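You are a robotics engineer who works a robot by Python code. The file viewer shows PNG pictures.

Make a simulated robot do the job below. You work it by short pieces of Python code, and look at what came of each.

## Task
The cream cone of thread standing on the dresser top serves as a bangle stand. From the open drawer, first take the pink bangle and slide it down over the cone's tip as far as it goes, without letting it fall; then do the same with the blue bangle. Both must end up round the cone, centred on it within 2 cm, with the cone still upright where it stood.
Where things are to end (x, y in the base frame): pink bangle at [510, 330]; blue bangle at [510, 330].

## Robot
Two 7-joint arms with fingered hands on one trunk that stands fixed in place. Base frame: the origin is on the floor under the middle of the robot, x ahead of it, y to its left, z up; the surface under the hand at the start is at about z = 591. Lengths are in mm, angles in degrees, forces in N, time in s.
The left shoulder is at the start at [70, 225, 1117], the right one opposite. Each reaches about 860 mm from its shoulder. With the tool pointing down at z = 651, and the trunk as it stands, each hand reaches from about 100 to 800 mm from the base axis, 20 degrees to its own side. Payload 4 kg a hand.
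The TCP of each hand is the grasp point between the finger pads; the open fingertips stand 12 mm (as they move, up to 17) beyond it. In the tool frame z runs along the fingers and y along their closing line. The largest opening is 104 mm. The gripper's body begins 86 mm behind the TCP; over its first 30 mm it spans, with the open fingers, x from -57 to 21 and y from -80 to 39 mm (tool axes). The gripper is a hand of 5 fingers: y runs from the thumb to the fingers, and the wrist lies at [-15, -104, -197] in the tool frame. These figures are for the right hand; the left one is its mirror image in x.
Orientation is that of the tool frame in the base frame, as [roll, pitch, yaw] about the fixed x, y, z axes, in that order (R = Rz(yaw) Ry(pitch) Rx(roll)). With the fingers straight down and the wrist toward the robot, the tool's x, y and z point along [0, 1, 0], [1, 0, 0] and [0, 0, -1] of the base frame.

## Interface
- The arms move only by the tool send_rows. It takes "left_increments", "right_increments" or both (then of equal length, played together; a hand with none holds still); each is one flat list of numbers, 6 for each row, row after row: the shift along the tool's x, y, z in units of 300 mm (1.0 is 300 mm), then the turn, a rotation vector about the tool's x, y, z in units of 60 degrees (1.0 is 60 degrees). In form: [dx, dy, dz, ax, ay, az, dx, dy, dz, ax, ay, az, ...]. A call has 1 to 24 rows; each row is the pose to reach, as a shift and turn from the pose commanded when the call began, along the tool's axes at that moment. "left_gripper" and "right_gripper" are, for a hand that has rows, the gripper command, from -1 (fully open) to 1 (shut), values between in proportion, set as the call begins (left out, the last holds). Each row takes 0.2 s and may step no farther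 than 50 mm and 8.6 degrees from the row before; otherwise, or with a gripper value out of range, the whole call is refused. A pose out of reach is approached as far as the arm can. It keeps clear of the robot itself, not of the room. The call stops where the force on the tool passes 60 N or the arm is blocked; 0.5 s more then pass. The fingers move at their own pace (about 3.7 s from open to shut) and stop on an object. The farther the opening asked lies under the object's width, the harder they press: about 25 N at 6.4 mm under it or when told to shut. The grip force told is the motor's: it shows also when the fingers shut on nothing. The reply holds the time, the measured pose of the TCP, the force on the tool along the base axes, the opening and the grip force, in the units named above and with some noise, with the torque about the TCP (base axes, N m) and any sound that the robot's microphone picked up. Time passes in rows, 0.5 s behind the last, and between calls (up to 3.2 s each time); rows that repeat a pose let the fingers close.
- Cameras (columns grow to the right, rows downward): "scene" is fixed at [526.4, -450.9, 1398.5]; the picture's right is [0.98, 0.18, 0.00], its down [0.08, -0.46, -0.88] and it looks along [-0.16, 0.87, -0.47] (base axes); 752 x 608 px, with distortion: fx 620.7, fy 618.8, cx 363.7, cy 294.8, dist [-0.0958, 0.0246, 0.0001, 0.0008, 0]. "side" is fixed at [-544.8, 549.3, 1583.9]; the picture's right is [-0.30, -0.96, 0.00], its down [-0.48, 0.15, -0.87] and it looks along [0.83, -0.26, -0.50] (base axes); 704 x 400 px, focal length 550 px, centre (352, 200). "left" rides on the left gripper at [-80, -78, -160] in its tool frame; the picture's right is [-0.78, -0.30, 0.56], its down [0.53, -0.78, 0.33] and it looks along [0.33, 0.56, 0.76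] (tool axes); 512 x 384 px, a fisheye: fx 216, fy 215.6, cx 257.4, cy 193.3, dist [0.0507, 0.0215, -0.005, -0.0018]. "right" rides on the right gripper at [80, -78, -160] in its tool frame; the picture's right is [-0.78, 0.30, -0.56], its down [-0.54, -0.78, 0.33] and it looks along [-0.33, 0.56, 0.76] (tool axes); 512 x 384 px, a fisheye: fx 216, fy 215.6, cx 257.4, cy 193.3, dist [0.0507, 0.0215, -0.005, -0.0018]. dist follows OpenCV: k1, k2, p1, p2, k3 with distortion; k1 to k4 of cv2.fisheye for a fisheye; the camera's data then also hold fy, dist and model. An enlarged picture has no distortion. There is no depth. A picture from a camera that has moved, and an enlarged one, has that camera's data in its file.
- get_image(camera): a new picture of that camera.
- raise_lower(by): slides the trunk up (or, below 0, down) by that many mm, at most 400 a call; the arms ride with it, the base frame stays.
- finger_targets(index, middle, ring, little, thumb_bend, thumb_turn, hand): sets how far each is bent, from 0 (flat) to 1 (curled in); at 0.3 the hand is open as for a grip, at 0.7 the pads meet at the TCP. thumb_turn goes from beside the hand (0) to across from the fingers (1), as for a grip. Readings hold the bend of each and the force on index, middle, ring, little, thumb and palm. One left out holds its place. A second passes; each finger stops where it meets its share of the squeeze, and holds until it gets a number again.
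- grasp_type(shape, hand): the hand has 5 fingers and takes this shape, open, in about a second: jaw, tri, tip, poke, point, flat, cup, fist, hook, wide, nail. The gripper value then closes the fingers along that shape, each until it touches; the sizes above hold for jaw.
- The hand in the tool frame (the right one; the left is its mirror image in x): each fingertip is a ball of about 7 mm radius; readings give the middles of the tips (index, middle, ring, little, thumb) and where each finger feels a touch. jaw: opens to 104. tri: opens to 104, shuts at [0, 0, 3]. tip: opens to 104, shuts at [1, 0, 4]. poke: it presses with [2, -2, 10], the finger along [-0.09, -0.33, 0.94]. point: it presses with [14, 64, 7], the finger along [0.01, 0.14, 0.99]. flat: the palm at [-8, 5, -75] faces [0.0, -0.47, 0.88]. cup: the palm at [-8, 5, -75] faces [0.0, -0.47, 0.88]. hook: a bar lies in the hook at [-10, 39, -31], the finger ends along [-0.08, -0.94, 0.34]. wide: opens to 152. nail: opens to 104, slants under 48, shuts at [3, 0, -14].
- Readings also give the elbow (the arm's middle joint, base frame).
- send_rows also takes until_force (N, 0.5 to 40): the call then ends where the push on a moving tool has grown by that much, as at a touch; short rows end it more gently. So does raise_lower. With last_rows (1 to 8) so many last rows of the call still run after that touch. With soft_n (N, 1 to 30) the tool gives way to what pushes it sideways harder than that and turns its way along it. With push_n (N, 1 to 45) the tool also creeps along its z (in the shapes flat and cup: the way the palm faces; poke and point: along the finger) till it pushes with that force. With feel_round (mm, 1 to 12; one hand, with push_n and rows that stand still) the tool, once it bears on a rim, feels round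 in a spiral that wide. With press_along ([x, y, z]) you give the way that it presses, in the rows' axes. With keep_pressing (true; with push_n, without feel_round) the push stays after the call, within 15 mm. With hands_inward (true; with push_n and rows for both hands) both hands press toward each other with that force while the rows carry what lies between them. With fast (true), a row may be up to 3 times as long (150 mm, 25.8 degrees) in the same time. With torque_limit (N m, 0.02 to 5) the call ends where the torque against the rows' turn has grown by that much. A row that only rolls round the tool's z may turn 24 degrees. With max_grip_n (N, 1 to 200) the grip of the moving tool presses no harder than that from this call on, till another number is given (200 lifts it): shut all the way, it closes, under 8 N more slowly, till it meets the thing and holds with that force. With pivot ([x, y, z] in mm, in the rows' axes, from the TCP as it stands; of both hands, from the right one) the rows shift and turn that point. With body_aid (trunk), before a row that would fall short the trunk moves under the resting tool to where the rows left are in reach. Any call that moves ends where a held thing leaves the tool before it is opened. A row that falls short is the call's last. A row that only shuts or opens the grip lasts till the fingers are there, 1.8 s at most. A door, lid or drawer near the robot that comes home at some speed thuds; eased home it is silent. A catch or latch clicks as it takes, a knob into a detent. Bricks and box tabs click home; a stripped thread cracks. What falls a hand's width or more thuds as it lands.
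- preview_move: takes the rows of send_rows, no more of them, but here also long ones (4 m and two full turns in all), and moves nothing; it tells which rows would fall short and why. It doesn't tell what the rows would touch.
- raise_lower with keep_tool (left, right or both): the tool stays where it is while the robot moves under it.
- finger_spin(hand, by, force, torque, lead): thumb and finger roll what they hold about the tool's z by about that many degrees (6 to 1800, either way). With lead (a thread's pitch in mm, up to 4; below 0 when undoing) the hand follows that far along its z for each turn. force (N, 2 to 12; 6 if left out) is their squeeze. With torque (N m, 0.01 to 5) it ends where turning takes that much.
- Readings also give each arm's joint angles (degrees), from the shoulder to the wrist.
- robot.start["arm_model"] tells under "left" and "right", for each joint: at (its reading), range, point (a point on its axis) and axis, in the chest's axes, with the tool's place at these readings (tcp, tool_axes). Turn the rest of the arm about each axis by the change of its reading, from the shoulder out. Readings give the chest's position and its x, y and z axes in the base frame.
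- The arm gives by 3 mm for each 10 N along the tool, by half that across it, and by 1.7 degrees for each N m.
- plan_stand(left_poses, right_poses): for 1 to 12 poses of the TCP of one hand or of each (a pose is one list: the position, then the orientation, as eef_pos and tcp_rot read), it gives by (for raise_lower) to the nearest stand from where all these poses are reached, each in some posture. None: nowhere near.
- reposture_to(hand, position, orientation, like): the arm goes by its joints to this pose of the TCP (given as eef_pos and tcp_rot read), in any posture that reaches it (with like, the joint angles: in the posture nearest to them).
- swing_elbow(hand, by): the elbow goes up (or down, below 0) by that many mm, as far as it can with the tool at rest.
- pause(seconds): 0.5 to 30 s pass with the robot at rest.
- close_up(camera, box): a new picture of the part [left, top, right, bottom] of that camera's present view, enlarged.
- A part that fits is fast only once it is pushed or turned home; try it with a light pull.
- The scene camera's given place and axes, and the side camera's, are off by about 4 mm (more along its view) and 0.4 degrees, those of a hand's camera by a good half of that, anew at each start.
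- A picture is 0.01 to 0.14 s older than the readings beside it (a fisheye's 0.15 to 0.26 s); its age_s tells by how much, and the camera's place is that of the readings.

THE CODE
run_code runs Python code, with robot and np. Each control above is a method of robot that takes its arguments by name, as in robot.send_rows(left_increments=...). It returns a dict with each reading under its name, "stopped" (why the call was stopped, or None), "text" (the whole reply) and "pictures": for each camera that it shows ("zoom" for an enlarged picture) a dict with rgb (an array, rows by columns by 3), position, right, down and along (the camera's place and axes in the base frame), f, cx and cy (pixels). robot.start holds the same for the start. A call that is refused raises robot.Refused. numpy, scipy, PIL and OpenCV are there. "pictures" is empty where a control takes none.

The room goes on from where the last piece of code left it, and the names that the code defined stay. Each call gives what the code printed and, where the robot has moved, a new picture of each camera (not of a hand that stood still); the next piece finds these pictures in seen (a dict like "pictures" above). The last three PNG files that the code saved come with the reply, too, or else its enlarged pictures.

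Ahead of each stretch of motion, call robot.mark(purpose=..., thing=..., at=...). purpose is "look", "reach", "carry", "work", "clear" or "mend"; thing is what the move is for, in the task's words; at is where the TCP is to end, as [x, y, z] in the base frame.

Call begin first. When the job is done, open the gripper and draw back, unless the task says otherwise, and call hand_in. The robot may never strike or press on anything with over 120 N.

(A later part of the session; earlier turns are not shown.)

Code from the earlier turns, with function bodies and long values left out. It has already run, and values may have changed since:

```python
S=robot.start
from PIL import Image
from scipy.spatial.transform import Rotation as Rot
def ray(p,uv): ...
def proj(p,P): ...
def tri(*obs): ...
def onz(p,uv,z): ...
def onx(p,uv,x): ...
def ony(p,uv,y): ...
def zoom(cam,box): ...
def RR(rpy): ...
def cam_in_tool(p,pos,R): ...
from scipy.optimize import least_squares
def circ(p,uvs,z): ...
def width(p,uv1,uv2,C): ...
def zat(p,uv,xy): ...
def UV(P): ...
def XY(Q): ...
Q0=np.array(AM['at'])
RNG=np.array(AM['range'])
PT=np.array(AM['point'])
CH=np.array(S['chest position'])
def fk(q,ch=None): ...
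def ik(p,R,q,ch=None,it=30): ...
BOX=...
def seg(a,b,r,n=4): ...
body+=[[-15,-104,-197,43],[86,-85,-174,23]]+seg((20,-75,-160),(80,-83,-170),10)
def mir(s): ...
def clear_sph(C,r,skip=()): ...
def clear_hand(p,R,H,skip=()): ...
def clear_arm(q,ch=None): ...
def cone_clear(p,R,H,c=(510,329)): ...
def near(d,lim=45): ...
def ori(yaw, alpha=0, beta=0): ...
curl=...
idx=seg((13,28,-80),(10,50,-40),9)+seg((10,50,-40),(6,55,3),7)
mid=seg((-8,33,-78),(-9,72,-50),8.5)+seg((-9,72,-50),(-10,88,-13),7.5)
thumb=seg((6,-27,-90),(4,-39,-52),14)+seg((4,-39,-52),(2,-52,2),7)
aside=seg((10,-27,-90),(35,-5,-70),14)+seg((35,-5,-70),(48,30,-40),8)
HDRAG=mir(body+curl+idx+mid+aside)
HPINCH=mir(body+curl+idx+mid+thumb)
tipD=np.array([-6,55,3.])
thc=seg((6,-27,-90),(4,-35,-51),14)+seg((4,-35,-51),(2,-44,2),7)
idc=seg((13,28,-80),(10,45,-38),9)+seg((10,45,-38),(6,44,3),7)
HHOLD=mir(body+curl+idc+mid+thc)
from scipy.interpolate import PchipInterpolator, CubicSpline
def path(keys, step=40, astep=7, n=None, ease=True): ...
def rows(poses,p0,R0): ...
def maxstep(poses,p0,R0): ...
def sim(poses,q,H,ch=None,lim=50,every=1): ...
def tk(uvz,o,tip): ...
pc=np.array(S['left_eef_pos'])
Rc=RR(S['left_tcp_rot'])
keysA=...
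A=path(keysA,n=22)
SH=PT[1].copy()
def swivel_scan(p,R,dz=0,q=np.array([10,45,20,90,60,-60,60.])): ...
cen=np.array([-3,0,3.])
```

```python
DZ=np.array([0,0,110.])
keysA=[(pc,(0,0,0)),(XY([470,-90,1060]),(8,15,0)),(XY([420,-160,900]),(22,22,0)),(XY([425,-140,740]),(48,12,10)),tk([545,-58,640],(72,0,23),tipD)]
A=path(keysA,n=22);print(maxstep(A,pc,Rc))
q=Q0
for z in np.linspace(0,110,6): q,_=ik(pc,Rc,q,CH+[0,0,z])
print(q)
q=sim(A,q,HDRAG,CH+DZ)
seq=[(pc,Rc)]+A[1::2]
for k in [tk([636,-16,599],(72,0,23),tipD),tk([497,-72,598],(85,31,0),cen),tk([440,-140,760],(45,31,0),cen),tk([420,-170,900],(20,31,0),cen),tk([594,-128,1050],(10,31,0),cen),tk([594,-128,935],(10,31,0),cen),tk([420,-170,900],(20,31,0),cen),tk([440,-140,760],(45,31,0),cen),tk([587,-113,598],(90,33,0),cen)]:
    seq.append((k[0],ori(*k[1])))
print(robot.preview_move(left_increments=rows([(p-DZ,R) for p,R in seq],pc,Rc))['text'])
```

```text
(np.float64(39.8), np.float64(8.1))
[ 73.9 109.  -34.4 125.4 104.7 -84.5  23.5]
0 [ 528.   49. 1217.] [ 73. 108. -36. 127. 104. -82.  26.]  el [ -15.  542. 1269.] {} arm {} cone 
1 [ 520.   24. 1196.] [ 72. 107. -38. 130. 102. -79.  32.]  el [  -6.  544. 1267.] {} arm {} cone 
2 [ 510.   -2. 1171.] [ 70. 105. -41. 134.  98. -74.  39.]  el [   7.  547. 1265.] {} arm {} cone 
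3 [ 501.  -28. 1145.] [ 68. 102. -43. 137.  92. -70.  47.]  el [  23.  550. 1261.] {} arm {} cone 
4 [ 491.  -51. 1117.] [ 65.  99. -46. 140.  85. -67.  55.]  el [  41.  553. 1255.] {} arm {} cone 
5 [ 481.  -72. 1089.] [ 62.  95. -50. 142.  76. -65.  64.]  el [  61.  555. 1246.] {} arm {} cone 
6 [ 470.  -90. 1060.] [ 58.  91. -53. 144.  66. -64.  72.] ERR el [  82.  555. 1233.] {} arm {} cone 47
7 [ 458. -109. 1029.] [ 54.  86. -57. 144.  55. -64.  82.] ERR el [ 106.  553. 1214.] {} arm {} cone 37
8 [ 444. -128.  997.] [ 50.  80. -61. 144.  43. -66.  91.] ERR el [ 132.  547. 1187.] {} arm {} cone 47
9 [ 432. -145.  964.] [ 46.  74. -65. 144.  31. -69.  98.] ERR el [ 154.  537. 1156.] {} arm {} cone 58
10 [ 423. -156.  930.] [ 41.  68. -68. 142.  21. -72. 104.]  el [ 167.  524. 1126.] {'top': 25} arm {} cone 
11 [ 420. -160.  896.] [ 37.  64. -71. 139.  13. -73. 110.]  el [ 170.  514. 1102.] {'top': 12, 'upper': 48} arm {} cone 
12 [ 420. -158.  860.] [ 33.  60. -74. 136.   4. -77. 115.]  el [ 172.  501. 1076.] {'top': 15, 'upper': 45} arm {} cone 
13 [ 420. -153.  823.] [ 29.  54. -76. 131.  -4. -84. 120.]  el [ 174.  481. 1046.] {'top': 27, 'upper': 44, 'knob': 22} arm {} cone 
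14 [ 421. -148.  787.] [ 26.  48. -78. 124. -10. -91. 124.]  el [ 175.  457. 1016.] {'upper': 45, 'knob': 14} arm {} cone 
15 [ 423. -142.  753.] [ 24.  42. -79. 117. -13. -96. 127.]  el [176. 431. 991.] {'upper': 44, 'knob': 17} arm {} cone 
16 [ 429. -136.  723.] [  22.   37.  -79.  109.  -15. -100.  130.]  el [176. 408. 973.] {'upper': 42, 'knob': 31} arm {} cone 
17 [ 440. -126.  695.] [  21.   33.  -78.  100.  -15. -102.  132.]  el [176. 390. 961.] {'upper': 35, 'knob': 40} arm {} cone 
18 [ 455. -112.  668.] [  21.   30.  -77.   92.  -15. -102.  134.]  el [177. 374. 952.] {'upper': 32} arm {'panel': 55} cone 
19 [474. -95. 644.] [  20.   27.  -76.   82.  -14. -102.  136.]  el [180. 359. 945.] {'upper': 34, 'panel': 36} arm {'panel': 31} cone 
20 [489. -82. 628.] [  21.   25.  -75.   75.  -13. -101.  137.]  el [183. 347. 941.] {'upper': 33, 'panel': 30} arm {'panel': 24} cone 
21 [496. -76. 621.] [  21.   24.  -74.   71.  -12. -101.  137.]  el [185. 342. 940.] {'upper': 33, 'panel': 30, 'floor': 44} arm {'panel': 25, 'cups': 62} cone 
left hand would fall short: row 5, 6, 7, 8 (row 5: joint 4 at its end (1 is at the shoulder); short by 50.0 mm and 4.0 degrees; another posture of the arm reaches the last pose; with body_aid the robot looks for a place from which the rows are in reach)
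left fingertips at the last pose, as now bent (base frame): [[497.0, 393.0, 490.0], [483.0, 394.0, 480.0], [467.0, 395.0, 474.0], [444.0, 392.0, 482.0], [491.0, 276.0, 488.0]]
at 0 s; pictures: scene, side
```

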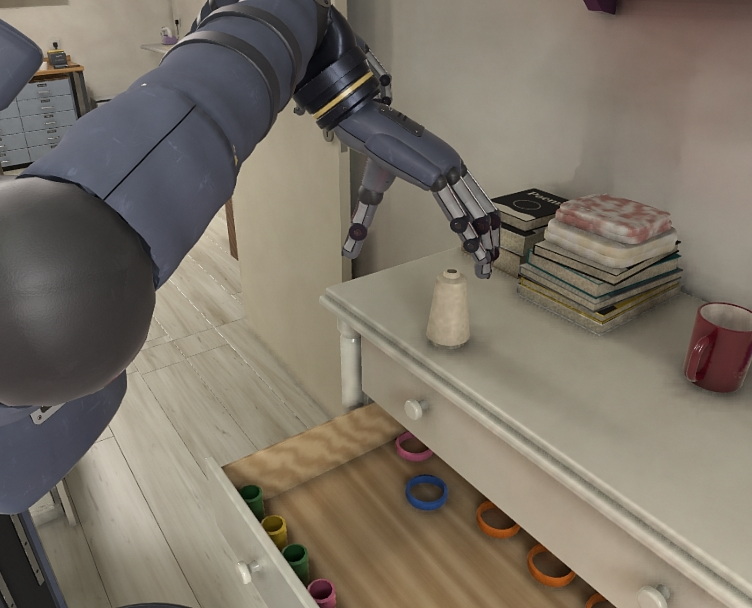

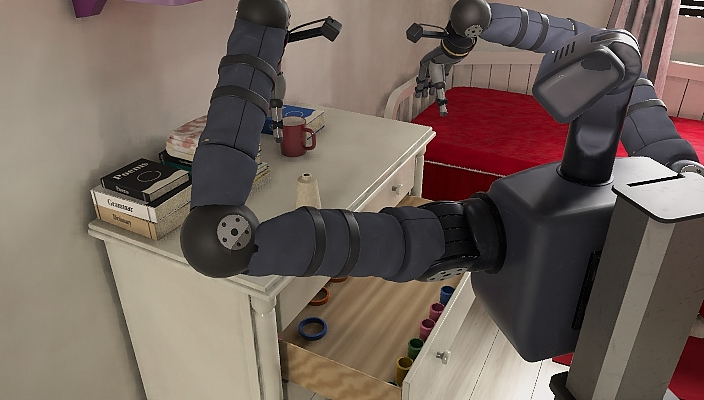

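```python
KNOB=np.array([536,-121,808.])
def dists(p,R,H):
    C=H[:,:3]@R.T+p;U=UV(C);out={}
    for k,(lo,hi) in BOX.items():
        if k=='knob':
            rad=np.hypot(U[:,1]-KNOB[1],U[:,2]-KNOB[2])-16;ax=KNOB[0]-7-U[:,0]
            out[k]=(np.hypot(np.maximum(rad,0),np.maximum(ax,0))-H[:,3]).min();continue
        d=np.maximum(np.array(lo)-U,U-np.array(hi))
        out[k]=(np.where((d<0).all(1),d.max(1),np.linalg.norm(np.maximum(d,0),axis=1))-H[:,3]).min()
    return out
def clear_hand(p,R,H): return {k:round(v) for k,v in dists(p,R,H).items()}
WR=np.array([15,-104.4,-197.2])
def optimise(keys,free,H,ch,n,marg=32,cmarg=45,Dmin=262,lo=0,hi=None,fixab=False):
    K=np.array([np.r_[k[0],k[1]] for k in keys],float);m=4 if fixab else 6
    def mk(x):
        K2=K.copy();K2[free,:m]=x.reshape(-1,m);return [(k[:3],k[3:]) for k in K2]
    def f(x):
        ps=path(mk(x),n=n,ease=False);res=[];pp,RRp=K[0,:3],ori(*K[0,3:])
        for i,(p,R) in enumerate(ps):
            res+=list((p-pp)/40)+list(np.degrees(Rot.from_matrix(RRp.T@R).as_rotvec())/8);pp,RRp=p,R
            res.append(max(0,Dmin-np.linalg.norm(p+R@WR-SH-ch))/4)
            if i>=lo and (hi is None or i<hi):
                res+=[max(0,marg-v)/4 for k,v in dists(p,R,H).items()]+[max(0,cmarg-cone_clear(p,R,H).min())/4]
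        return np.array(res)
    r=least_squares(f,K[free,:m].ravel(),diff_step=None,x_scale=10,max_nfev=40)
    return mk(r.x)
DZ=np.array([0,0,120.])
keysA=[(pc+DZ,(0,0,0)),(XY([500,-160,1100]),(0,10,0)),(XY([430,-200,920]),(15,15,0)),(XY([425,-150,750]),(48,10,10)),tk([550,-60,645],(70,0,20),tipD)]
keysA=optimise(keysA,[1,2,3],HDRAG,CH+DZ,24)
for k in keysA: print(UV(k[0]),np.array(k[1]))
A=path(keysA,n=24);print(maxstep(A,pc+DZ,Rc))
q=sim(A,Q0,HDRAG,CH+DZ)
print(robot.preview_move(left_increments=rows([(p-DZ,R) for p,R in A],pc,Rc))['text'])
```

```text
[ 532.    61.7 1347.4] [0. 0. 0.]
[ 464.6 -109.4 1088.5] [29.8 -8.2 -0.6]
[ 404.9 -140.   903.2] [46.5 -8.6  8.4]
[ 407.6 -118.4  740.8] [59.9 -4.1 14.5]
[499.7 -76.8 629. ] [70.  0. 20.]
(np.float64(40.2), np.float64(3.9))
0 [ 529.   49. 1335.] [ 35. 109.  14. 112. 111. -94.  26.]  el [  20.  534. 1341.] {} arm {} cone 
1 [ 524.   26. 1311.] [ 32. 111.  13. 118. 109. -89.  33.]  el [  21.  531. 1352.] {} arm {} cone 
2 [ 518.    0. 1282.] [ 26. 115.  14. 124. 106. -83.  42.]  el [  25.  523. 1372.] {} arm {} cone 
3 [ 510.  -23. 1253.] [ 19. 119.  15. 129. 102. -78.  52.]  el [  35.  511. 1399.] {} arm {} cone 
4 [ 503.  -44. 1223.] [ 11. 124.  17. 132.  99. -73.  63.]  el [  52.  494. 1428.] {} arm {} cone 
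5 [ 495.  -63. 1192.] [  3. 130.  19. 135.  95. -69.  75.]  el [  78.  472. 1455.] {} arm {} cone 
6 [ 486.  -80. 1161.] [ -6. 136.  22. 137.  91. -65.  87.]  el [ 112.  447. 1477.] {} arm {} cone 
7 [ 477.  -95. 1129.] [-14. 142.  24. 139.  87. -64.  99.]  el [ 150.  420. 1491.] {} arm {} cone 
8 [ 467. -107. 1096.] [-22. 147.  27. 139.  83. -64. 111.]  el [ 192.  397. 1490.] {} arm {} cone 
9 [ 456. -117. 1063.] [-34. 147.  34. 139.  78. -71. 122.]  el [ 241.  395. 1461.] {} arm {} cone 56
10 [ 442. -126. 1029.] [-48. 147.  42. 139.  73. -82. 132.]  el [ 291.  393. 1415.] {} arm {} cone 44
11 [ 428. -134.  994.] [-65. 147.  52. 137.  67. -94. 139.] ERR el [ 333.  391. 1347.] {} arm {} cone 49
12 [ 416. -139.  959.] [-66. 147.  50. 135.  64. -96. 149.] ERR el [ 335.  392. 1341.] {} arm {} cone 59
13 [ 407. -141.  923.] [-66. 147.  47. 134.  63. -97. 158.] ERR el [ 335.  392. 1340.] {'top': 42} arm {} cone 
14 [ 404. -139.  886.] [-66. 147.  44. 132.  61. -97. 166.] ERR el [ 335.  393. 1339.] {'top': 30} arm {} cone 
15 [ 402. -134.  848.] [-66. 147.  41. 130.  59. -97. 172.] ERR el [ 335.  393. 1338.] {'top': 34} arm {} cone 
16 [ 402. -129.  810.] [ -66.  147.   40.  129.   56. -100.  172.] ERR el [ 335.  394. 1338.] {'knob': 42} arm {} cone 
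17 [ 404. -123.  773.] [ -66.  147.   40.  127.   55. -103.  172.] ERR el [ 335.  394. 1338.] {'knob': 38} arm {} cone 
18 [ 408. -118.  739.] [ -66.  147.   39.  125.   54. -105.  172.] ERR el [ 335.  394. 1338.] {'knob': 46} arm {} cone 
19 [ 419. -111.  709.] [ -66.  147.   38.  123.   53. -106.  172.] ERR el [ 335.  394. 1337.] {} arm {} cone 
20 [ 440. -101.  680.] [ -66.  147.   36.  120.   51. -106.  172.] ERR el [ 335.  394. 1337.] {'upper': 41} arm {} cone 
21 [468. -90. 653.] [ -66.  147.   34.  117.   49. -104.  172.] ERR el [ 334.  395. 1336.] {'upper': 32, 'panel': 49} arm {} cone 
22 [490. -81. 636.] [ -66.  147.   33.  114.   48. -103.  172.] ERR el [ 334.  395. 1336.] {'upper': 26, 'panel': 45} arm {} cone 
23 [500. -77. 629.] [ -66.  147.   32.  113.   47. -102.  172.] ERR el [ 334.  396. 1336.] {'upper': 24, 'panel': 46, 'floor': 49} arm {} cone 
left hand would fall short: row 13, 14, 15, 16, 17, 18, 19, 20, 21, 22, 23, 24 (row 13: joint 1, 2 at its end (1 is at the shoulder); short by 34.0 mm and 3.0 degrees; another posture of the arm reaches the last pose; with body_aid the robot looks for a place from which the rows are in reach)
left fingertips at the last pose, as now bent (base frame): [[432.0, 349.0, 527.0], [416.0, 356.0, 526.0], [400.0, 362.0, 530.0], [383.0, 358.0, 547.0], [388.0, 248.0, 488.0]]
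at 0 s; pictures: scene, side
```

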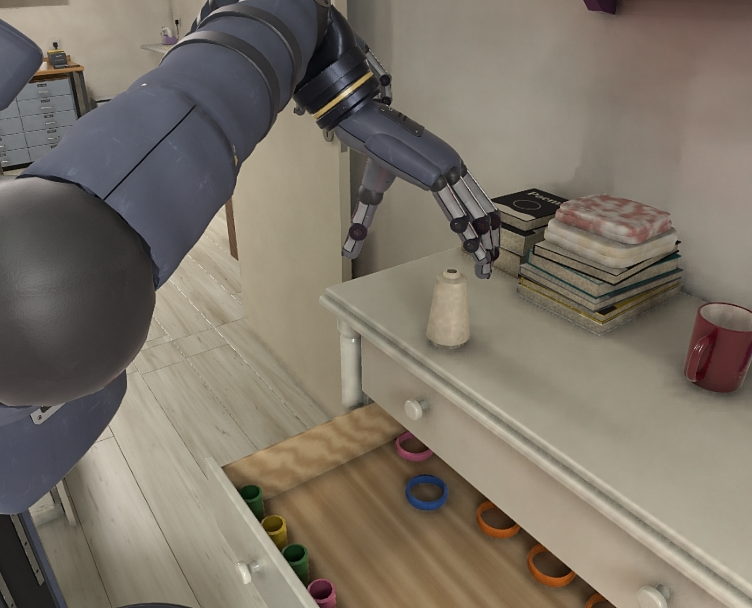

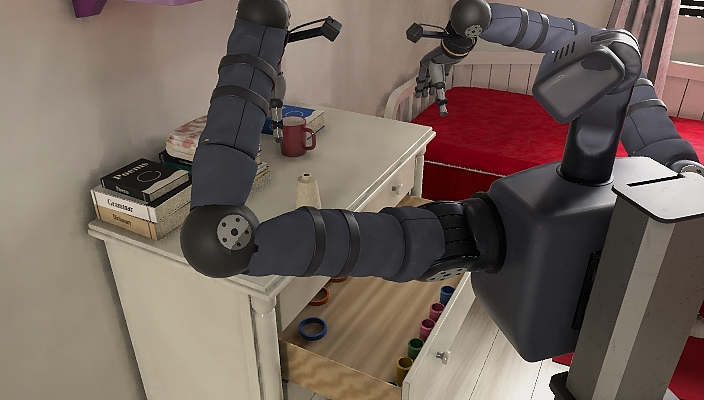

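```python
keysA=[(pc,(0,0,0)),(XY([480,-120,1080]),(15,0,0)),(XY([415,-160,910]),(38,0,5)),(XY([412,-125,750]),(56,0,13)),tk([540,-62,645],(70,0,20),tipD)]
keysA=optimise(keysA,[1,2,3],HDRAG,CH+DZ,22,fixab=True,Dmin=258)
for k in keysA: print(UV(k[0]),np.array(k[1]))
A=path(keysA,n=22);print(maxstep(A,pc,Rc))
q=Q0
for z in np.linspace(0,120,7): q,_=ik(pc,Rc,q,CH+[0,0,z])
q=sim(A,q,HDRAG,CH+DZ)
print(robot.preview_move(left_increments=rows([(p-DZ,R) for p,R in [(pc,Rc)]+A],pc,Rc))['text'])
keysB=[keysA[-1],tk([636,-16,620],(72,0,23),tipD),tk([636,-16,599],(72,0,23),tipD),tk([560,-25,599],(75,0,18),tipD),tk([478,-85,599],(82,12,8),tipD),tk([497,-72,598],(85,31,0),cen)]
q=sim(path(keysB,n=24),q,HDRAG,CH+DZ,every=2)
keysC=[tk([497,-72,598],(85,31,0),cen),tk([485,-90,640],(83,31,0),cen),tk([440,-140,760],(55,31,0),cen),tk([420,-170,900],(30,31,0),cen),tk([490,-150,1050],(15,31,0),cen),tk([594,-128,1065],(10,31,0),cen)]
keysC=optimise(keysC,[2,3],HHOLD,CH+DZ,24,fixab=True,Dmin=258,lo=2,hi=20)
for k in keysC: print(UV(k[0]),np.array(k[1]))
q=sim(path(keysC,n=24),q,HHOLD,CH+DZ)
```

```text
32.    61.7 1227.4] [0. 0. 0.]
[ 464.8 -135.3 1067. ] [27.5  0.   0. ]
[ 402.7 -147.1  912.9] [43.4  0.   5. ]
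[ 421.3 -105.4  735.2] [59.7  0.  13. ]
[489.7 -78.8 629. ] [70.  0. 20.]
(np.float64(41.2), np.float64(3.9))
0 [ 529.   43. 1220.] [ 68. 109. -32. 129. 102. -80.  29.]  el [ -16.  540. 1290.] {} arm {} cone 
1 [ 522.   10. 1206.] [ 62. 102. -26. 132.  95. -84.  41.]  el [  26.  550. 1280.] {} arm {} cone 
2 [ 514.  -26. 1186.] [ 56.  87. -20. 135.  84. -96.  53.]  el [  99.  554. 1239.] {} arm {} cone 
3 [ 505.  -57. 1165.] [  57.   73.  -22.  138.   74. -108.   62.]  el [ 165.  539. 1197.] {} arm {} cone 
4 [ 495.  -84. 1142.] [  59.   65.  -29.  139.   67. -113.   69.]  el [ 205.  520. 1176.] {} arm {} cone 
5 [ 485. -106. 1117.] [  62.   61.  -39.  140.   61. -115.   78.]  el [ 229.  506. 1169.] {} arm {} cone 
6 [ 475. -124. 1091.] [  66.   58.  -50.  140.   56. -115.   86.] ERR el [ 246.  496. 1170.] {} arm {} cone 
7 [ 464. -137. 1064.] [  68.   55.  -60.  140.   52. -115.   95.] ERR el [ 261.  486. 1170.] {} arm {} cone 55
8 [ 449. -145. 1034.] [  70.   52.  -70.  140.   48. -115.  104.] ERR el [ 276.  474. 1170.] {} arm {} cone 45
9 [ 432. -149. 1000.] [  73.   49.  -82.  140.   44. -115.  116.] ERR el [ 293.  459. 1170.] {} arm {} cone 49
10 [ 416. -150.  964.] [  75.   44.  -94.  139.   41. -115.  127.] ERR el [ 312.  439. 1169.] {} arm {} cone 59
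11 [ 405. -148.  929.] [  75.   39. -103.  136.   38. -115.  137.] ERR el [ 326.  419. 1162.] {'top': 43} arm {} cone 
12 [ 401. -145.  894.] [  72.   36. -108.  132.   35. -115.  143.] ERR el [ 331.  405. 1145.] {'top': 31} arm {} cone 
13 [ 402. -138.  858.] [  68.   35. -111.  128.   31. -115.  147.]  el [ 328.  397. 1123.] {'top': 32} arm {} cone 
14 [ 405. -129.  821.] [  64.   33. -114.  123.   28. -114.  151.]  el [ 322.  390. 1103.] {'top': 45, 'knob': 41} arm {} cone 
15 [ 410. -119.  785.] [  60.   32. -115.  117.   25. -112.  154.]  el [ 315.  384. 1083.] {'knob': 32} arm {} cone 
16 [ 417. -110.  751.] [  56.   31. -117.  110.   24. -110.  157.]  el [ 308.  378. 1066.] {'knob': 38} arm {} cone 
17 [ 427. -101.  718.] [  53.   29. -117.  103.   23. -108.  159.]  el [ 301.  370. 1050.] {'upper': 49} arm {} cone 
18 [443. -93. 687.] [  50.   28. -117.   95.   22. -105.  160.]  el [ 294.  362. 1037.] {'upper': 36} arm {} cone 
19 [465. -86. 657.] [  48.   26. -117.   85.   22. -101.  160.]  el [ 288.  353. 1024.] {'upper': 32} arm {'panel': 49} cone 
20 [482. -81. 637.] [  46.   24. -117.   78.   23.  -98.  160.]  el [ 284.  344. 1016.] {'upper': 31, 'panel': 41} arm {'panel': 36} cone 
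21 [490. -79. 629.] [  45.   23. -117.   74.   23.  -96.  160.]  el [ 283.  340. 1012.] {'upper': 31, 'panel': 39, 'floor': 49} arm {'panel': 33} cone 
every row is in reach
left fingertips at the last pose, as now bent (base frame): [[426.0, 341.0, 527.0], [410.0, 348.0, 526.0], [394.0, 353.0, 530.0], [377.0, 350.0, 547.0], [383.0, 239.0, 488.0]]
0 [503. -73. 629.] [  46.   25. -117.   74.   23.  -95.  159.]  el [ 282.  346. 1015.] {'upper': 23, 'panel': 48, 'floor': 49} arm {'top': 67, 'panel': 43} cone 
2 [550. -51. 624.] [  46.   27. -117.   69.   22.  -90.  158.]  el [ 280.  360. 1021.] {'upper': 8, 'post': 44, 'wall': 36, 'floor': 46} arm {'top': 49} cone 
4 [581. -37. 613.] [  45.   27. -118.   63.   22.  -85.  156.]  el [ 277.  361. 1018.] {'upper': 13, 'post': 29, 'wall': 21, 'floor': 35} arm {'top': 39, 'post': 68, 'knob': 60} cone 
6 [587. -34. 588.] [  42.   24. -117.   53.   22.  -80.  156.]  el [ 270.  341. 1001.] {'upper': 38, 'post': 26, 'wall': 18, 'floor': 11} arm {'top': 48, 'knob': 59, 'cups': 69} cone 
8 [567. -35. 581.] [  41.   23. -117.   54.   22.  -81.  157.]  el [267. 338. 997.] {'upper': 45, 'post': 26, 'wall': 18, 'floor': 3} arm {'top': 56, 'cups': 54} cone 
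10 [519. -42. 584.] [  41.   23. -116.   62.   24.  -86.  160.]  el [266. 340. 997.] {'post': 30, 'wall': 22, 'cups': 48, 'floor': 3} arm {'top': 67, 'panel': 50, 'cups': 43} cone 
12 [484. -68. 587.] [  41.   22. -113.   65.   25.  -89.  163.]  el [269. 329. 994.] {'wall': 43, 'panel': 33, 'cups': 39, 'floor': 3} arm {'panel': 27, 'cups': 49} cone 
14 [ 447. -100.  590.] [  40.   19. -111.   68.   25.  -90.  169.]  el [268. 315. 988.] {'panel': 10, 'cups': 27, 'floor': 3} arm {'panel': 5, 'cups': 60} cone 
16 [ 431. -114.  593.] [  36.   21. -104.   71.   17.  -91.  172.]  el [249. 322. 977.] {'panel': 6, 'cups': 25, 'floor': 3} arm {'panel': 1, 'cups': 67} cone 
18 [ 437. -110.  596.] [ 29.  25. -94.  75.   5. -90. 172.]  el [217. 345. 966.] {'panel': 9, 'cups': 25, 'floor': 3} arm {'panel': 4} cone 
20 [457. -96. 597.] [ 21.  29. -84.  78.  -6. -85. 172.]  el [178. 370. 960.] {'panel': 15, 'cups': 31, 'floor': 3} arm {'panel': 10, 'cups': 67} cone 
22 [488. -74. 599.] [ 13.  34. -72.  79. -17. -77. 172.]  el [139. 392. 960.] {'post': 41, 'wall': 26, 'panel': 30, 'cups': 40, 'floor': 3} arm {'wall': 60, 'panel': 25, 'cups': 62} cone 
23 [494. -69. 599.] [ 11.  34. -70.  79. -19. -75. 172.]  el [131. 396. 960.] {'post': 34, 'wall': 19, 'panel': 34, 'cups': 43, 'floor': 4} arm {'wall': 54, 'panel': 29, 'cups': 60} cone 
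[494.4 -68.8 599. ] [85. 31.  0.]
[482.5 -86.8 641. ] [83. 31.  0.]
[ 385.3 -151.8  852.3] [39.9 31.   0. ]
[ 419.4 -206.2  960.2] [17. 31.  0.]
[ 492.1 -146.4 1051. ] [15. 31.  0.]
[ 596.4 -124.6 1066. ] [10. 31.  0.]
0 [491. -74. 611.] [ 11.  35. -70.  82. -18. -77. 171.]  el [131. 400. 963.] {'post': 40, 'wall': 24, 'panel': 38, 'floor': 14} arm {'wall': 65, 'panel': 33} cone 
1 [485. -84. 634.] [ 12.  37. -70.  88. -18. -81. 168.]  el [132. 407. 968.] {'wall': 33, 'panel': 49, 'floor': 37} arm {'panel': 44} cone 
2 [475. -94. 660.] [ 12.  38. -70.  94. -18. -84. 166.]  el [132. 415. 973.] {'upper': 47, 'wall': 43} arm {'panel': 61} cone 
3 [ 462. -103.  685.] [ 13.  40. -71. 101. -18. -87. 162.]  el [133. 423. 980.] {'upper': 40} arm {} cone 
4 [ 448. -113.  711.] [ 13.  42. -72. 107. -18. -88. 159.]  el [134. 432. 987.] {'upper': 35} arm {} cone 
5 [ 434. -122.  737.] [ 14.  44. -74. 113. -19. -89. 155.]  el [136. 441. 996.] {'upper': 43} arm {} cone 
6 [ 420. -130.  762.] [ 16.  46. -75. 119. -19. -89. 150.]  el [ 139.  451. 1005.] {'knob': 37} arm {} cone 
7 [ 407. -138.  788.] [ 17.  49. -76. 124. -19. -88. 145.]  el [ 143.  460. 1016.] {'knob': 31} arm {} cone 
8 [ 396. -144.  813.] [ 19.  51. -77. 129. -17. -86. 141.]  el [ 147.  470. 1028.] {'knob': 39} arm {} cone 
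9 [ 388. -149.  838.] [ 22.  54. -77. 134. -15. -84. 136.]  el [ 151.  480. 1042.] {} arm {} cone 
10 [ 385. -154.  863.] [ 24.  57. -76. 138. -11. -82. 132.]  el [ 155.  490. 1059.] {'top': 47} arm {} cone 
11 [ 391. -167.  888.] [ 29.  60. -75. 140.  -4. -76. 126.]  el [ 163.  500. 1080.] {'top': 39} arm {} cone 
12 [ 402. -183.  913.] [ 35.  62. -72. 140.   6. -70. 119.]  el [ 172.  508. 1101.] {'top': 30} arm {} cone 
13 [ 413. -198.  937.] [ 41.  64. -71. 138.  16. -65. 112.]  el [ 181.  513. 1119.] {'top': 35} arm {} cone 
14 [ 419. -206.  961.] [ 45.  65. -69. 138.  23. -64. 107.]  el [ 187.  515. 1131.] {} arm {} cone 
15 [ 427. -202.  985.] [ 49.  67. -67. 139.  29. -63. 105.]  el [ 183.  522. 1147.] {} arm {} cone 
16 [ 443. -188. 1010.] [ 52.  73. -65. 140.  37. -61. 101.]  el [ 166.  534. 1172.] {} arm {} cone 
17 [ 464. -170. 1032.] [ 54.  79. -63. 140.  46. -56.  96.]  el [ 140.  545. 1197.] {} arm {} cone 60
18 [ 485. -152. 1048.] [ 56.  85. -61. 138.  53. -51.  90.]  el [ 115.  552. 1217.] {} arm {} cone 47
19 [ 505. -139. 1055.] [ 57.  88. -61. 135.  60. -47.  82.]  el [  98.  554. 1229.] {} arm {} cone 39
20 [ 532. -132. 1061.] [ 57.  90. -60. 130.  68. -44.  73.]  el [  91.  555. 1234.] {} arm {} cone 40
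21 [ 563. -127. 1065.] [ 58.  89. -60. 123.  77. -43.  61.]  el [  94.  554. 1233.] {} arm {} cone 35
22 [ 586. -125. 1066.] [ 58.  88. -59. 118.  83. -43.  53.]  el [ 100.  554. 1230.] {} arm {} cone 41
23 [ 596. -125. 1066.] [ 58.  87. -59. 115.  85. -43.  50.]  el [ 103.  553. 1228.] {} arm {} cone 43
at 0 s; pictures: scene, side
```

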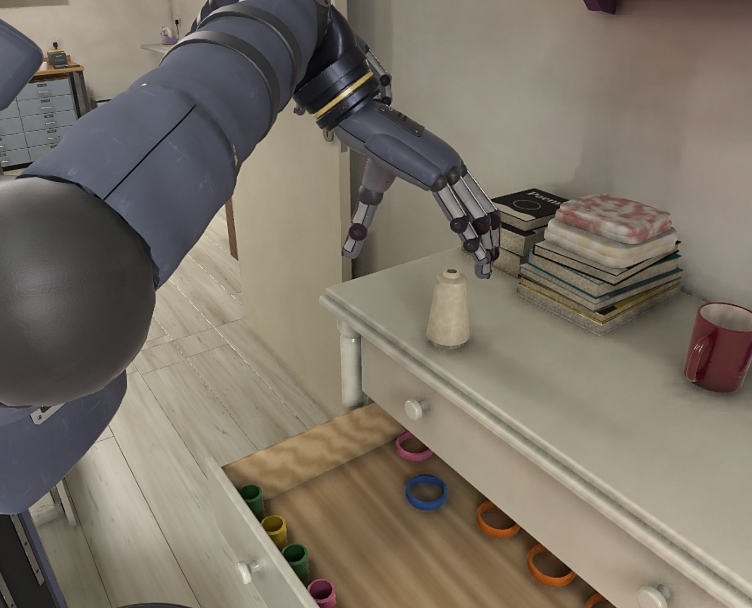

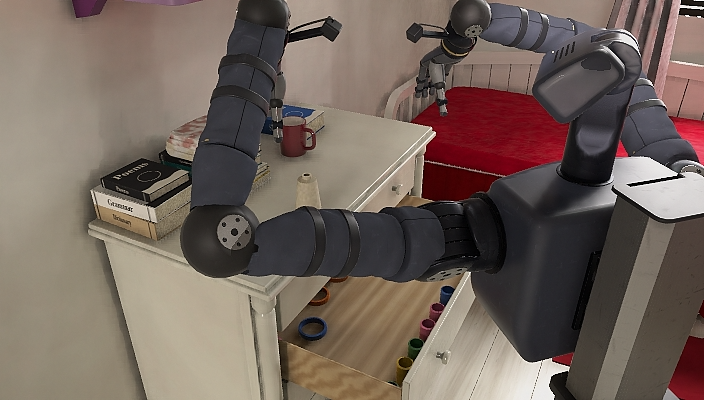

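```python
def show(r):
    print('stopped',r['stopped'],'t',r.get('time_s'))
    for k,v in r.items():
        if k not in('text','pictures','stopped','time_s','chest axes') and not k.startswith('right'): print(' ',k,v)
pin=tk([636,-16,599],(72,0,23),tipD)
robot.mark(purpose='reach',thing='pink bangle',at=[float(x) for x in pin[0].round()])
r=robot.raise_lower(by=120,keep_tool='left');show(r)
r=robot.finger_targets(index=0.33,middle=0.1,ring=1.0,little=1.0,thumb_bend=0.33,thumb_turn=0.0,hand='left');show(r)
```

```text
stopped None t 6.2
  left_eef_pos [332.6, 420.1, 1227.1]
  left_tcp_rot [180.0, 0.0, 90.0]
  left_contact_force [-0.4, 0.1, 0.6]
  left_moment [-0.03, 0.01, 0.0]
  left_gripper_width 103.8
  left_grip_force 0.0
  left_shape jaw
  left_bend [0.3, 0.3, 0.3, 0.3, 0.3, 0.97]
  left_finger forces [0.0, 0.0, 0.0, 0.0, 0.0, 0.1]
  left_fingertips [[-5.1, 57.9, 3.7], [11.7, 59.2, 4.0], [27.9, 60.7, -0.1], [43.0, 57.5, -18.7], [-0.1, -58.8, 3.1]]
  left_joint angles [72.8, 111.4, -35.8, 126.5, 105.0, -81.4, 22.8]
  left_elbow [-30.2, 537.2, 1282.9]
  trunk travel left (down, up) [-732.0, 208.0]
  chest position [-0.4, 1.0, 1234.8]
stopped None t 7.5
  left_eef_pos [332.6, 420.0, 1227.2]
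  left_tcp_rot [180.0, 0.0, 90.0]
  left_contact_force [-0.2, -0.8, 0.1]
  left_mean force [-0.01, -0.07, 0.02]
  left_moment [0.02, 0.03, 0.02]
  left_gripper_width 104.6
  left_grip_force 0.0
  left_shape fingers
  left_bend [0.33, 0.11, 0.69, 0.64, 0.35, 0.7]
  left_finger forces [0.0, 0.0, 0.0, 0.0, 0.0, 0.1]
  left_fingertips [[-5.8, 55.6, 3.8], [10.9, 89.7, -6.9], [27.4, 11.9, -2.5], [42.8, 14.5, -9.2], [-45.2, -56.3, -5.1]]
  left_joint angles [72.8, 111.3, -35.8, 126.5, 105.1, -81.4, 22.8]
  left_elbow [-25.9, 537.9, 1285.1]
  trunk travel left (down, up) [-732.0, 208.0]
  chest position [-0.5, 1.1, 1234.8]
at 7 s; pictures: scene, right, side
```

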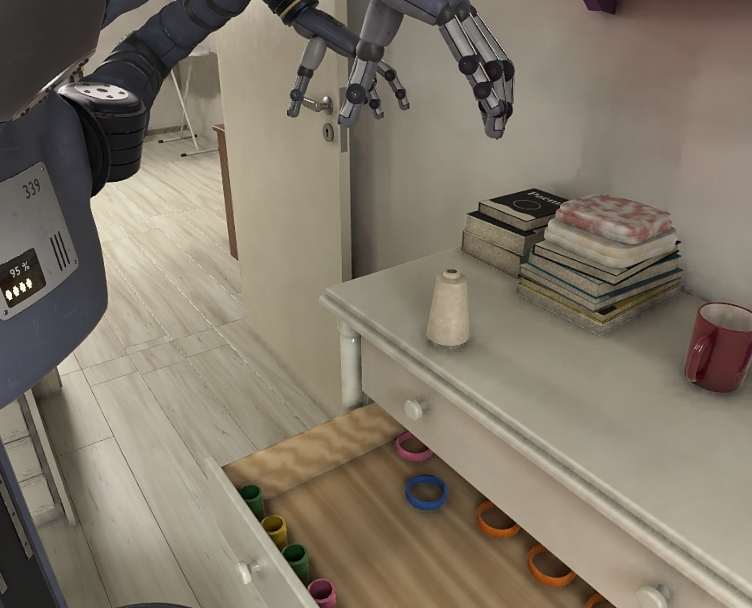

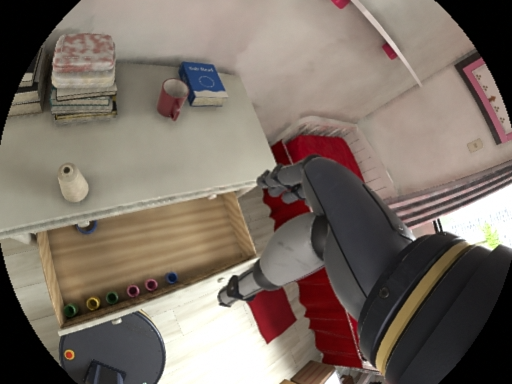

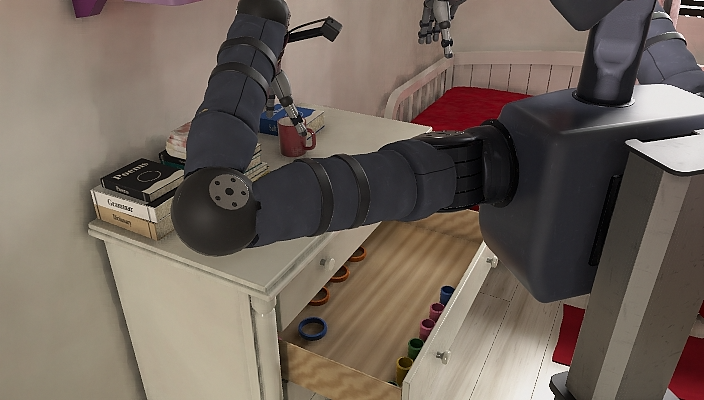

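```python
r=robot.get_image(camera='left');show(r)
Image.fromarray(r['pictures']['left']['rgb']).save('a.png')
G1=zoom('scene',[270,0,430,140]);Image.fromarray(G1['rgb']).save('b.png')
G2=zoom('side',[230,0,370,150]);Image.fromarray(G2['rgb']).save('c.png')
```

```text
stopped None t None
  taken
at 7 s; pictures: a.png, b.png, c.png
```

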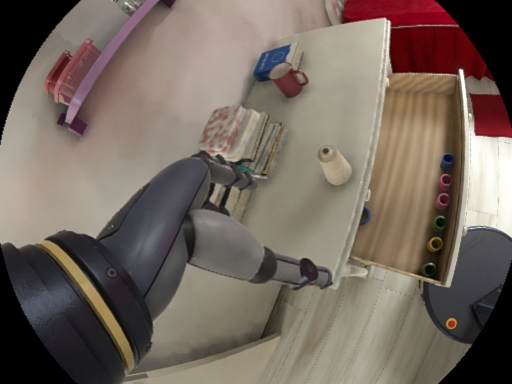

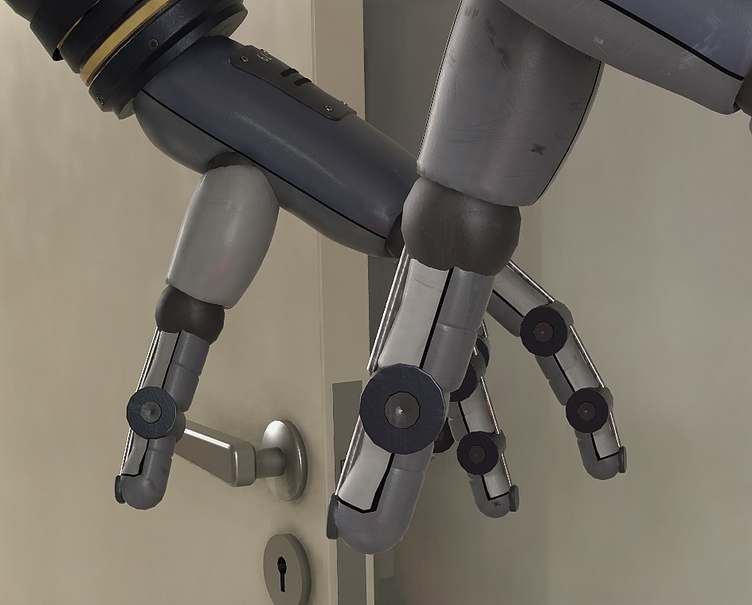

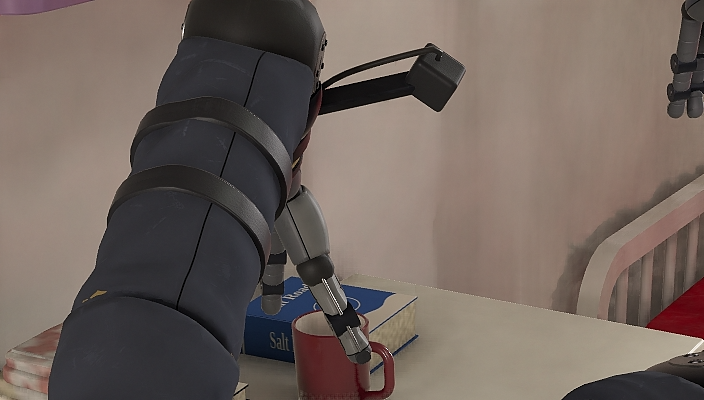

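```python
CH=np.array([-0.5,1.1,1234.8]);qn=np.array([72.8,111.3,-35.8,126.5,105.1,-81.4,22.8])
mid=seg((-8,33,-78),(-10,76,-50),8.5)+seg((-10,76,-50),(-11,90,-7),7.5)
any_th=seg((10,-27,-90),(45,-56,-5),9)+seg((10,-27,-90),(85,-55,-50),9)+seg((10,-27,-90),(100,-50,-100),9)+seg((-28,30,-40),(-27,12,-2),8)+seg((-46,25,-45),(-43,14,-9),8)
HANY=mir(body+curl+idx+mid+any_th)
keysA=[(pc,(0,0,0)),(XY([468,-125,1055]),(17,8,0)),(XY([405,-155,905]),(36,10,3)),(XY([415,-110,740]),(58,4,11)),tk([528,-66,640],(70,0,18),tipD)]
keysA=optimise(keysA,[2,3],HANY,CH,22,fixab=True,Dmin=255)
for k in keysA: print(UV(k[0]),np.array(k[1]))
A=path(keysA,n=22);print(maxstep(A,pc,Rc))
q=sim(A,qn,HANY,CH)
print(robot.preview_move(left_increments=rows(A,pc,Rc))['text'])
```

```text
[ 532.    61.7 1227.4] [0. 0. 0.]
[ 468. -125. 1055.] [17.  8.  0.]
[ 389.3 -230.4  926.9] [48.9 10.   3. ]
[ 402.  -128.7  804. ] [57.7  4.  11. ]
[477.2 -83.1 625.9] [70.  0. 18.]
(np.float64(45.8), np.float64(8.6))
0 [ 529.   48. 1216.] [ 72. 110. -36. 128. 103. -80.  26.]  el [ -21.  541. 1282.] {} arm {} cone 
1 [ 524.   21. 1194.] [ 69. 107. -38. 132.  99. -77.  33.]  el [  -4.  545. 1280.] {} arm {} cone 
2 [ 517.   -9. 1169.] [ 66. 102. -38. 135.  92. -75.  42.]  el [  22.  551. 1273.] {} arm {} cone 
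3 [ 508.  -38. 1143.] [ 63.  96. -39. 138.  84. -76.  53.]  el [  56.  555. 1260.] {} arm {} cone 
4 [ 498.  -66. 1117.] [ 60.  89. -40. 141.  75. -80.  63.]  el [  95.  556. 1238.] {} arm {} cone 
5 [ 486.  -92. 1090.] [ 58.  80. -43. 142.  65. -85.  73.]  el [ 136.  549. 1210.] {} arm {} cone 
6 [ 473. -117. 1063.] [ 56.  71. -47. 143.  56. -92.  81.]  el [ 175.  534. 1180.] {} arm {} cone 45
7 [ 456. -143. 1037.] [ 55.  62. -53. 143.  46. -99.  90.]  el [ 215.  509. 1146.] {} arm {} cone 44
8 [ 434. -173. 1009.] [  54.   50.  -59.  141.   36. -110.  100.]  el [ 258.  467. 1109.] {} arm {} cone 
9 [ 412. -201.  982.] [  60.   40.  -73.  136.   31. -115.  116.] ERR el [ 300.  425. 1107.] {} arm {} cone 
10 [ 395. -223.  954.] [  69.   33.  -89.  130.   36. -115.  135.] ERR el [ 338.  389. 1134.] {} arm {} cone 
11 [ 389. -230.  925.] [  71.   28.  -97.  125.   37. -115.  145.] ERR el [ 352.  366. 1136.] {'top': 47} arm {} cone 
12 [ 389. -216.  896.] [  70.   27. -102.  123.   36. -115.  150.] ERR el [ 352.  361. 1129.] {'top': 43} arm {} cone 
13 [ 389. -185.  866.] [  70.   27. -110.  124.   35. -115.  157.] ERR el [ 350.  361. 1125.] {'top': 44} arm {} cone 
14 [ 393. -151.  836.] [  68.   28. -116.  123.   33. -115.  162.] ERR el [ 345.  364. 1115.] {} arm {} cone 
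15 [ 402. -128.  804.] [  65.   29. -119.  119.   31. -114.  164.]  el [ 335.  368. 1100.] {'knob': 40} arm {} cone 
16 [ 415. -116.  770.] [  62.   28. -121.  113.   29. -111.  165.]  el [ 328.  368. 1086.] {'knob': 35} arm {} cone 
17 [ 429. -104.  736.] [  59.   28. -122.  106.   28. -108.  165.]  el [ 321.  365. 1071.] {'upper': 46, 'knob': 45} arm {} cone 
18 [443. -94. 700.] [  56.   26. -123.   98.   28. -105.  166.]  el [ 313.  358. 1055.] {'upper': 34} arm {} cone 
19 [459. -87. 664.] [  52.   24. -123.   88.   28. -100.  165.]  el [ 306.  347. 1038.] {'upper': 33} arm {'panel': 56} cone 
20 [471. -84. 637.] [  50.   22. -123.   80.   28.  -96.  164.]  el [ 300.  336. 1025.] {'upper': 37, 'panel': 41, 'floor': 27} arm {'panel': 36} cone 
21 [477. -83. 626.] [  49.   21. -123.   76.   29.  -94.  164.]  el [ 297.  330. 1019.] {'upper': 39, 'panel': 35, 'floor': 15} arm {'panel': 30} cone 
every row is in reach
left fingertips at the last pose, as now bent (base frame): [[420.0, 328.0, 640.0], [414.0, 361.0, 661.0], [373.0, 298.0, 632.0], [359.0, 304.0, 640.0], [419.0, 211.0, 614.0]]
at 7 s; pictures: scene, side
```

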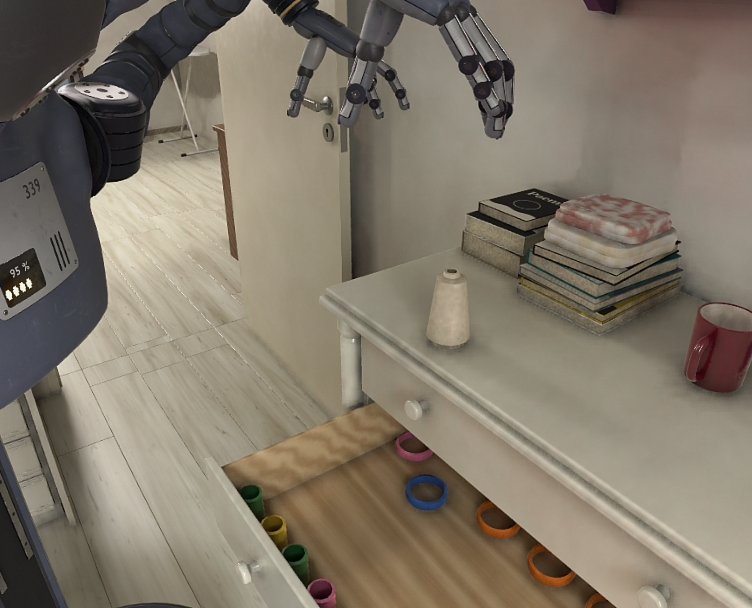

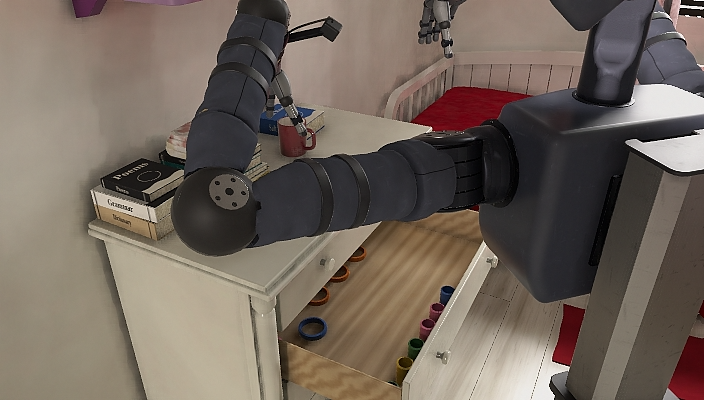

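```python
keysA=[(pc,(0,0,0)),(XY([466,-125,1055]),(17,5,0)),(XY([398,-148,900]),(35,4,2)),(XY([412,-108,740]),(57,2,10)),tk([528,-66,640],(70,0,18),tipD)]
A=path(keysA,n=22);print(maxstep(A,pc,Rc))
q=sim(A,qn,HANY,CH)
print(robot.preview_move(left_increments=rows(A,pc,Rc))['text'])
```

```text
(np.float64(39.5), np.float64(5.6))
0 [ 529.   45. 1219.] [ 71. 109. -35. 128. 103. -81.  28.]  el [ -15.  542. 1282.] {} arm {} cone 
1 [ 524.   15. 1202.] [ 67. 104. -33. 131.  98. -81.  36.]  el [  13.  549. 1276.] {} arm {} cone 
2 [ 516.  -18. 1181.] [ 64.  97. -32. 134.  91. -82.  46.]  el [  51.  555. 1263.] {} arm {} cone 
3 [ 508.  -46. 1158.] [ 61.  89. -32. 137.  83. -86.  55.]  el [  90.  556. 1243.] {} arm {} cone 
4 [ 498.  -72. 1134.] [ 59.  82. -34. 139.  75. -90.  63.]  el [ 127.  551. 1220.] {} arm {} cone 
5 [ 488.  -93. 1108.] [ 58.  76. -38. 141.  67. -93.  70.]  el [ 158.  542. 1198.] {} arm {} cone 
6 [ 477. -111. 1082.] [ 56.  70. -42. 142.  59. -97.  76.]  el [ 183.  531. 1177.] {} arm {} cone 59
7 [ 466. -125. 1054.] [  54.   64.  -47.  143.   52. -100.   82.]  el [ 203.  517. 1155.] {} arm {} cone 45
8 [ 451. -136. 1025.] [  52.   59.  -52.  144.   43. -104.   88.]  el [ 220.  501. 1131.] {} arm {} cone 40
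9 [ 433. -144.  992.] [  49.   54.  -58.  144.   34. -108.   94.]  el [ 233.  482. 1105.] {} arm {} cone 51
10 [ 416. -148.  959.] [  45.   49.  -64.  143.   25. -112.  100.]  el [ 238.  463. 1078.] {} arm {} cone 
11 [ 403. -150.  924.] [  41.   45.  -70.  140.   16. -114.  105.]  el [ 237.  447. 1055.] {'top': 32} arm {} cone 
12 [ 397. -147.  890.] [  38.   43.  -73.  137.   10. -114.  109.]  el [ 229.  437. 1037.] {'top': 31} arm {} cone 
13 [ 396. -140.  855.] [  34.   42.  -76.  132.    4. -114.  114.]  el [ 219.  430. 1022.] {'top': 36} arm {} cone 
14 [ 398. -131.  819.] [  31.   40.  -79.  127.   -0. -113.  119.]  el [ 208.  423. 1009.] {'top': 48, 'knob': 36} arm {} cone 
15 [ 403. -120.  784.] [  28.   38.  -80.  120.   -4. -113.  124.]  el [199. 415. 996.] {'knob': 33} arm {} cone 
16 [ 410. -110.  750.] [  25.   36.  -80.  113.   -6. -112.  128.]  el [191. 405. 985.] {'knob': 43} arm {} cone 
17 [ 419. -103.  717.] [  24.   34.  -80.  105.   -7. -110.  132.]  el [186. 395. 976.] {} arm {} cone 
18 [435. -95. 686.] [  23.   32.  -80.   97.   -7. -107.  134.]  el [184. 383. 968.] {'upper': 42} arm {} cone 
19 [454. -89. 655.] [  22.   29.  -79.   87.   -7. -104.  137.]  el [186. 370. 961.] {'upper': 41, 'floor': 47} arm {'panel': 50} cone 
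20 [470. -85. 635.] [  22.   27.  -78.   79.   -7. -101.  138.]  el [189. 358. 956.] {'upper': 39, 'panel': 39, 'floor': 25} arm {'panel': 34} cone 
21 [477. -83. 626.] [ 23.  26. -78.  76.  -7. -99. 138.]  el [190. 352. 954.] {'upper': 39, 'panel': 35, 'floor': 15} arm {'panel': 30} cone 
left hand would fall short: row 10 (row 10: joint 4 at its end (1 is at the shoulder); short by 37.0 mm and 4.0 degrees; another posture of the arm reaches the last pose; with body_aid the robot looks for a place from which the rows are in reach)
left fingertips at the last pose, as now bent (base frame): [[420.0, 328.0, 640.0], [414.0, 361.0, 661.0], [373.0, 298.0, 632.0], [359.0, 304.0, 640.0], [419.0, 211.0, 614.0]]
at 7 s; pictures: scene, side
```

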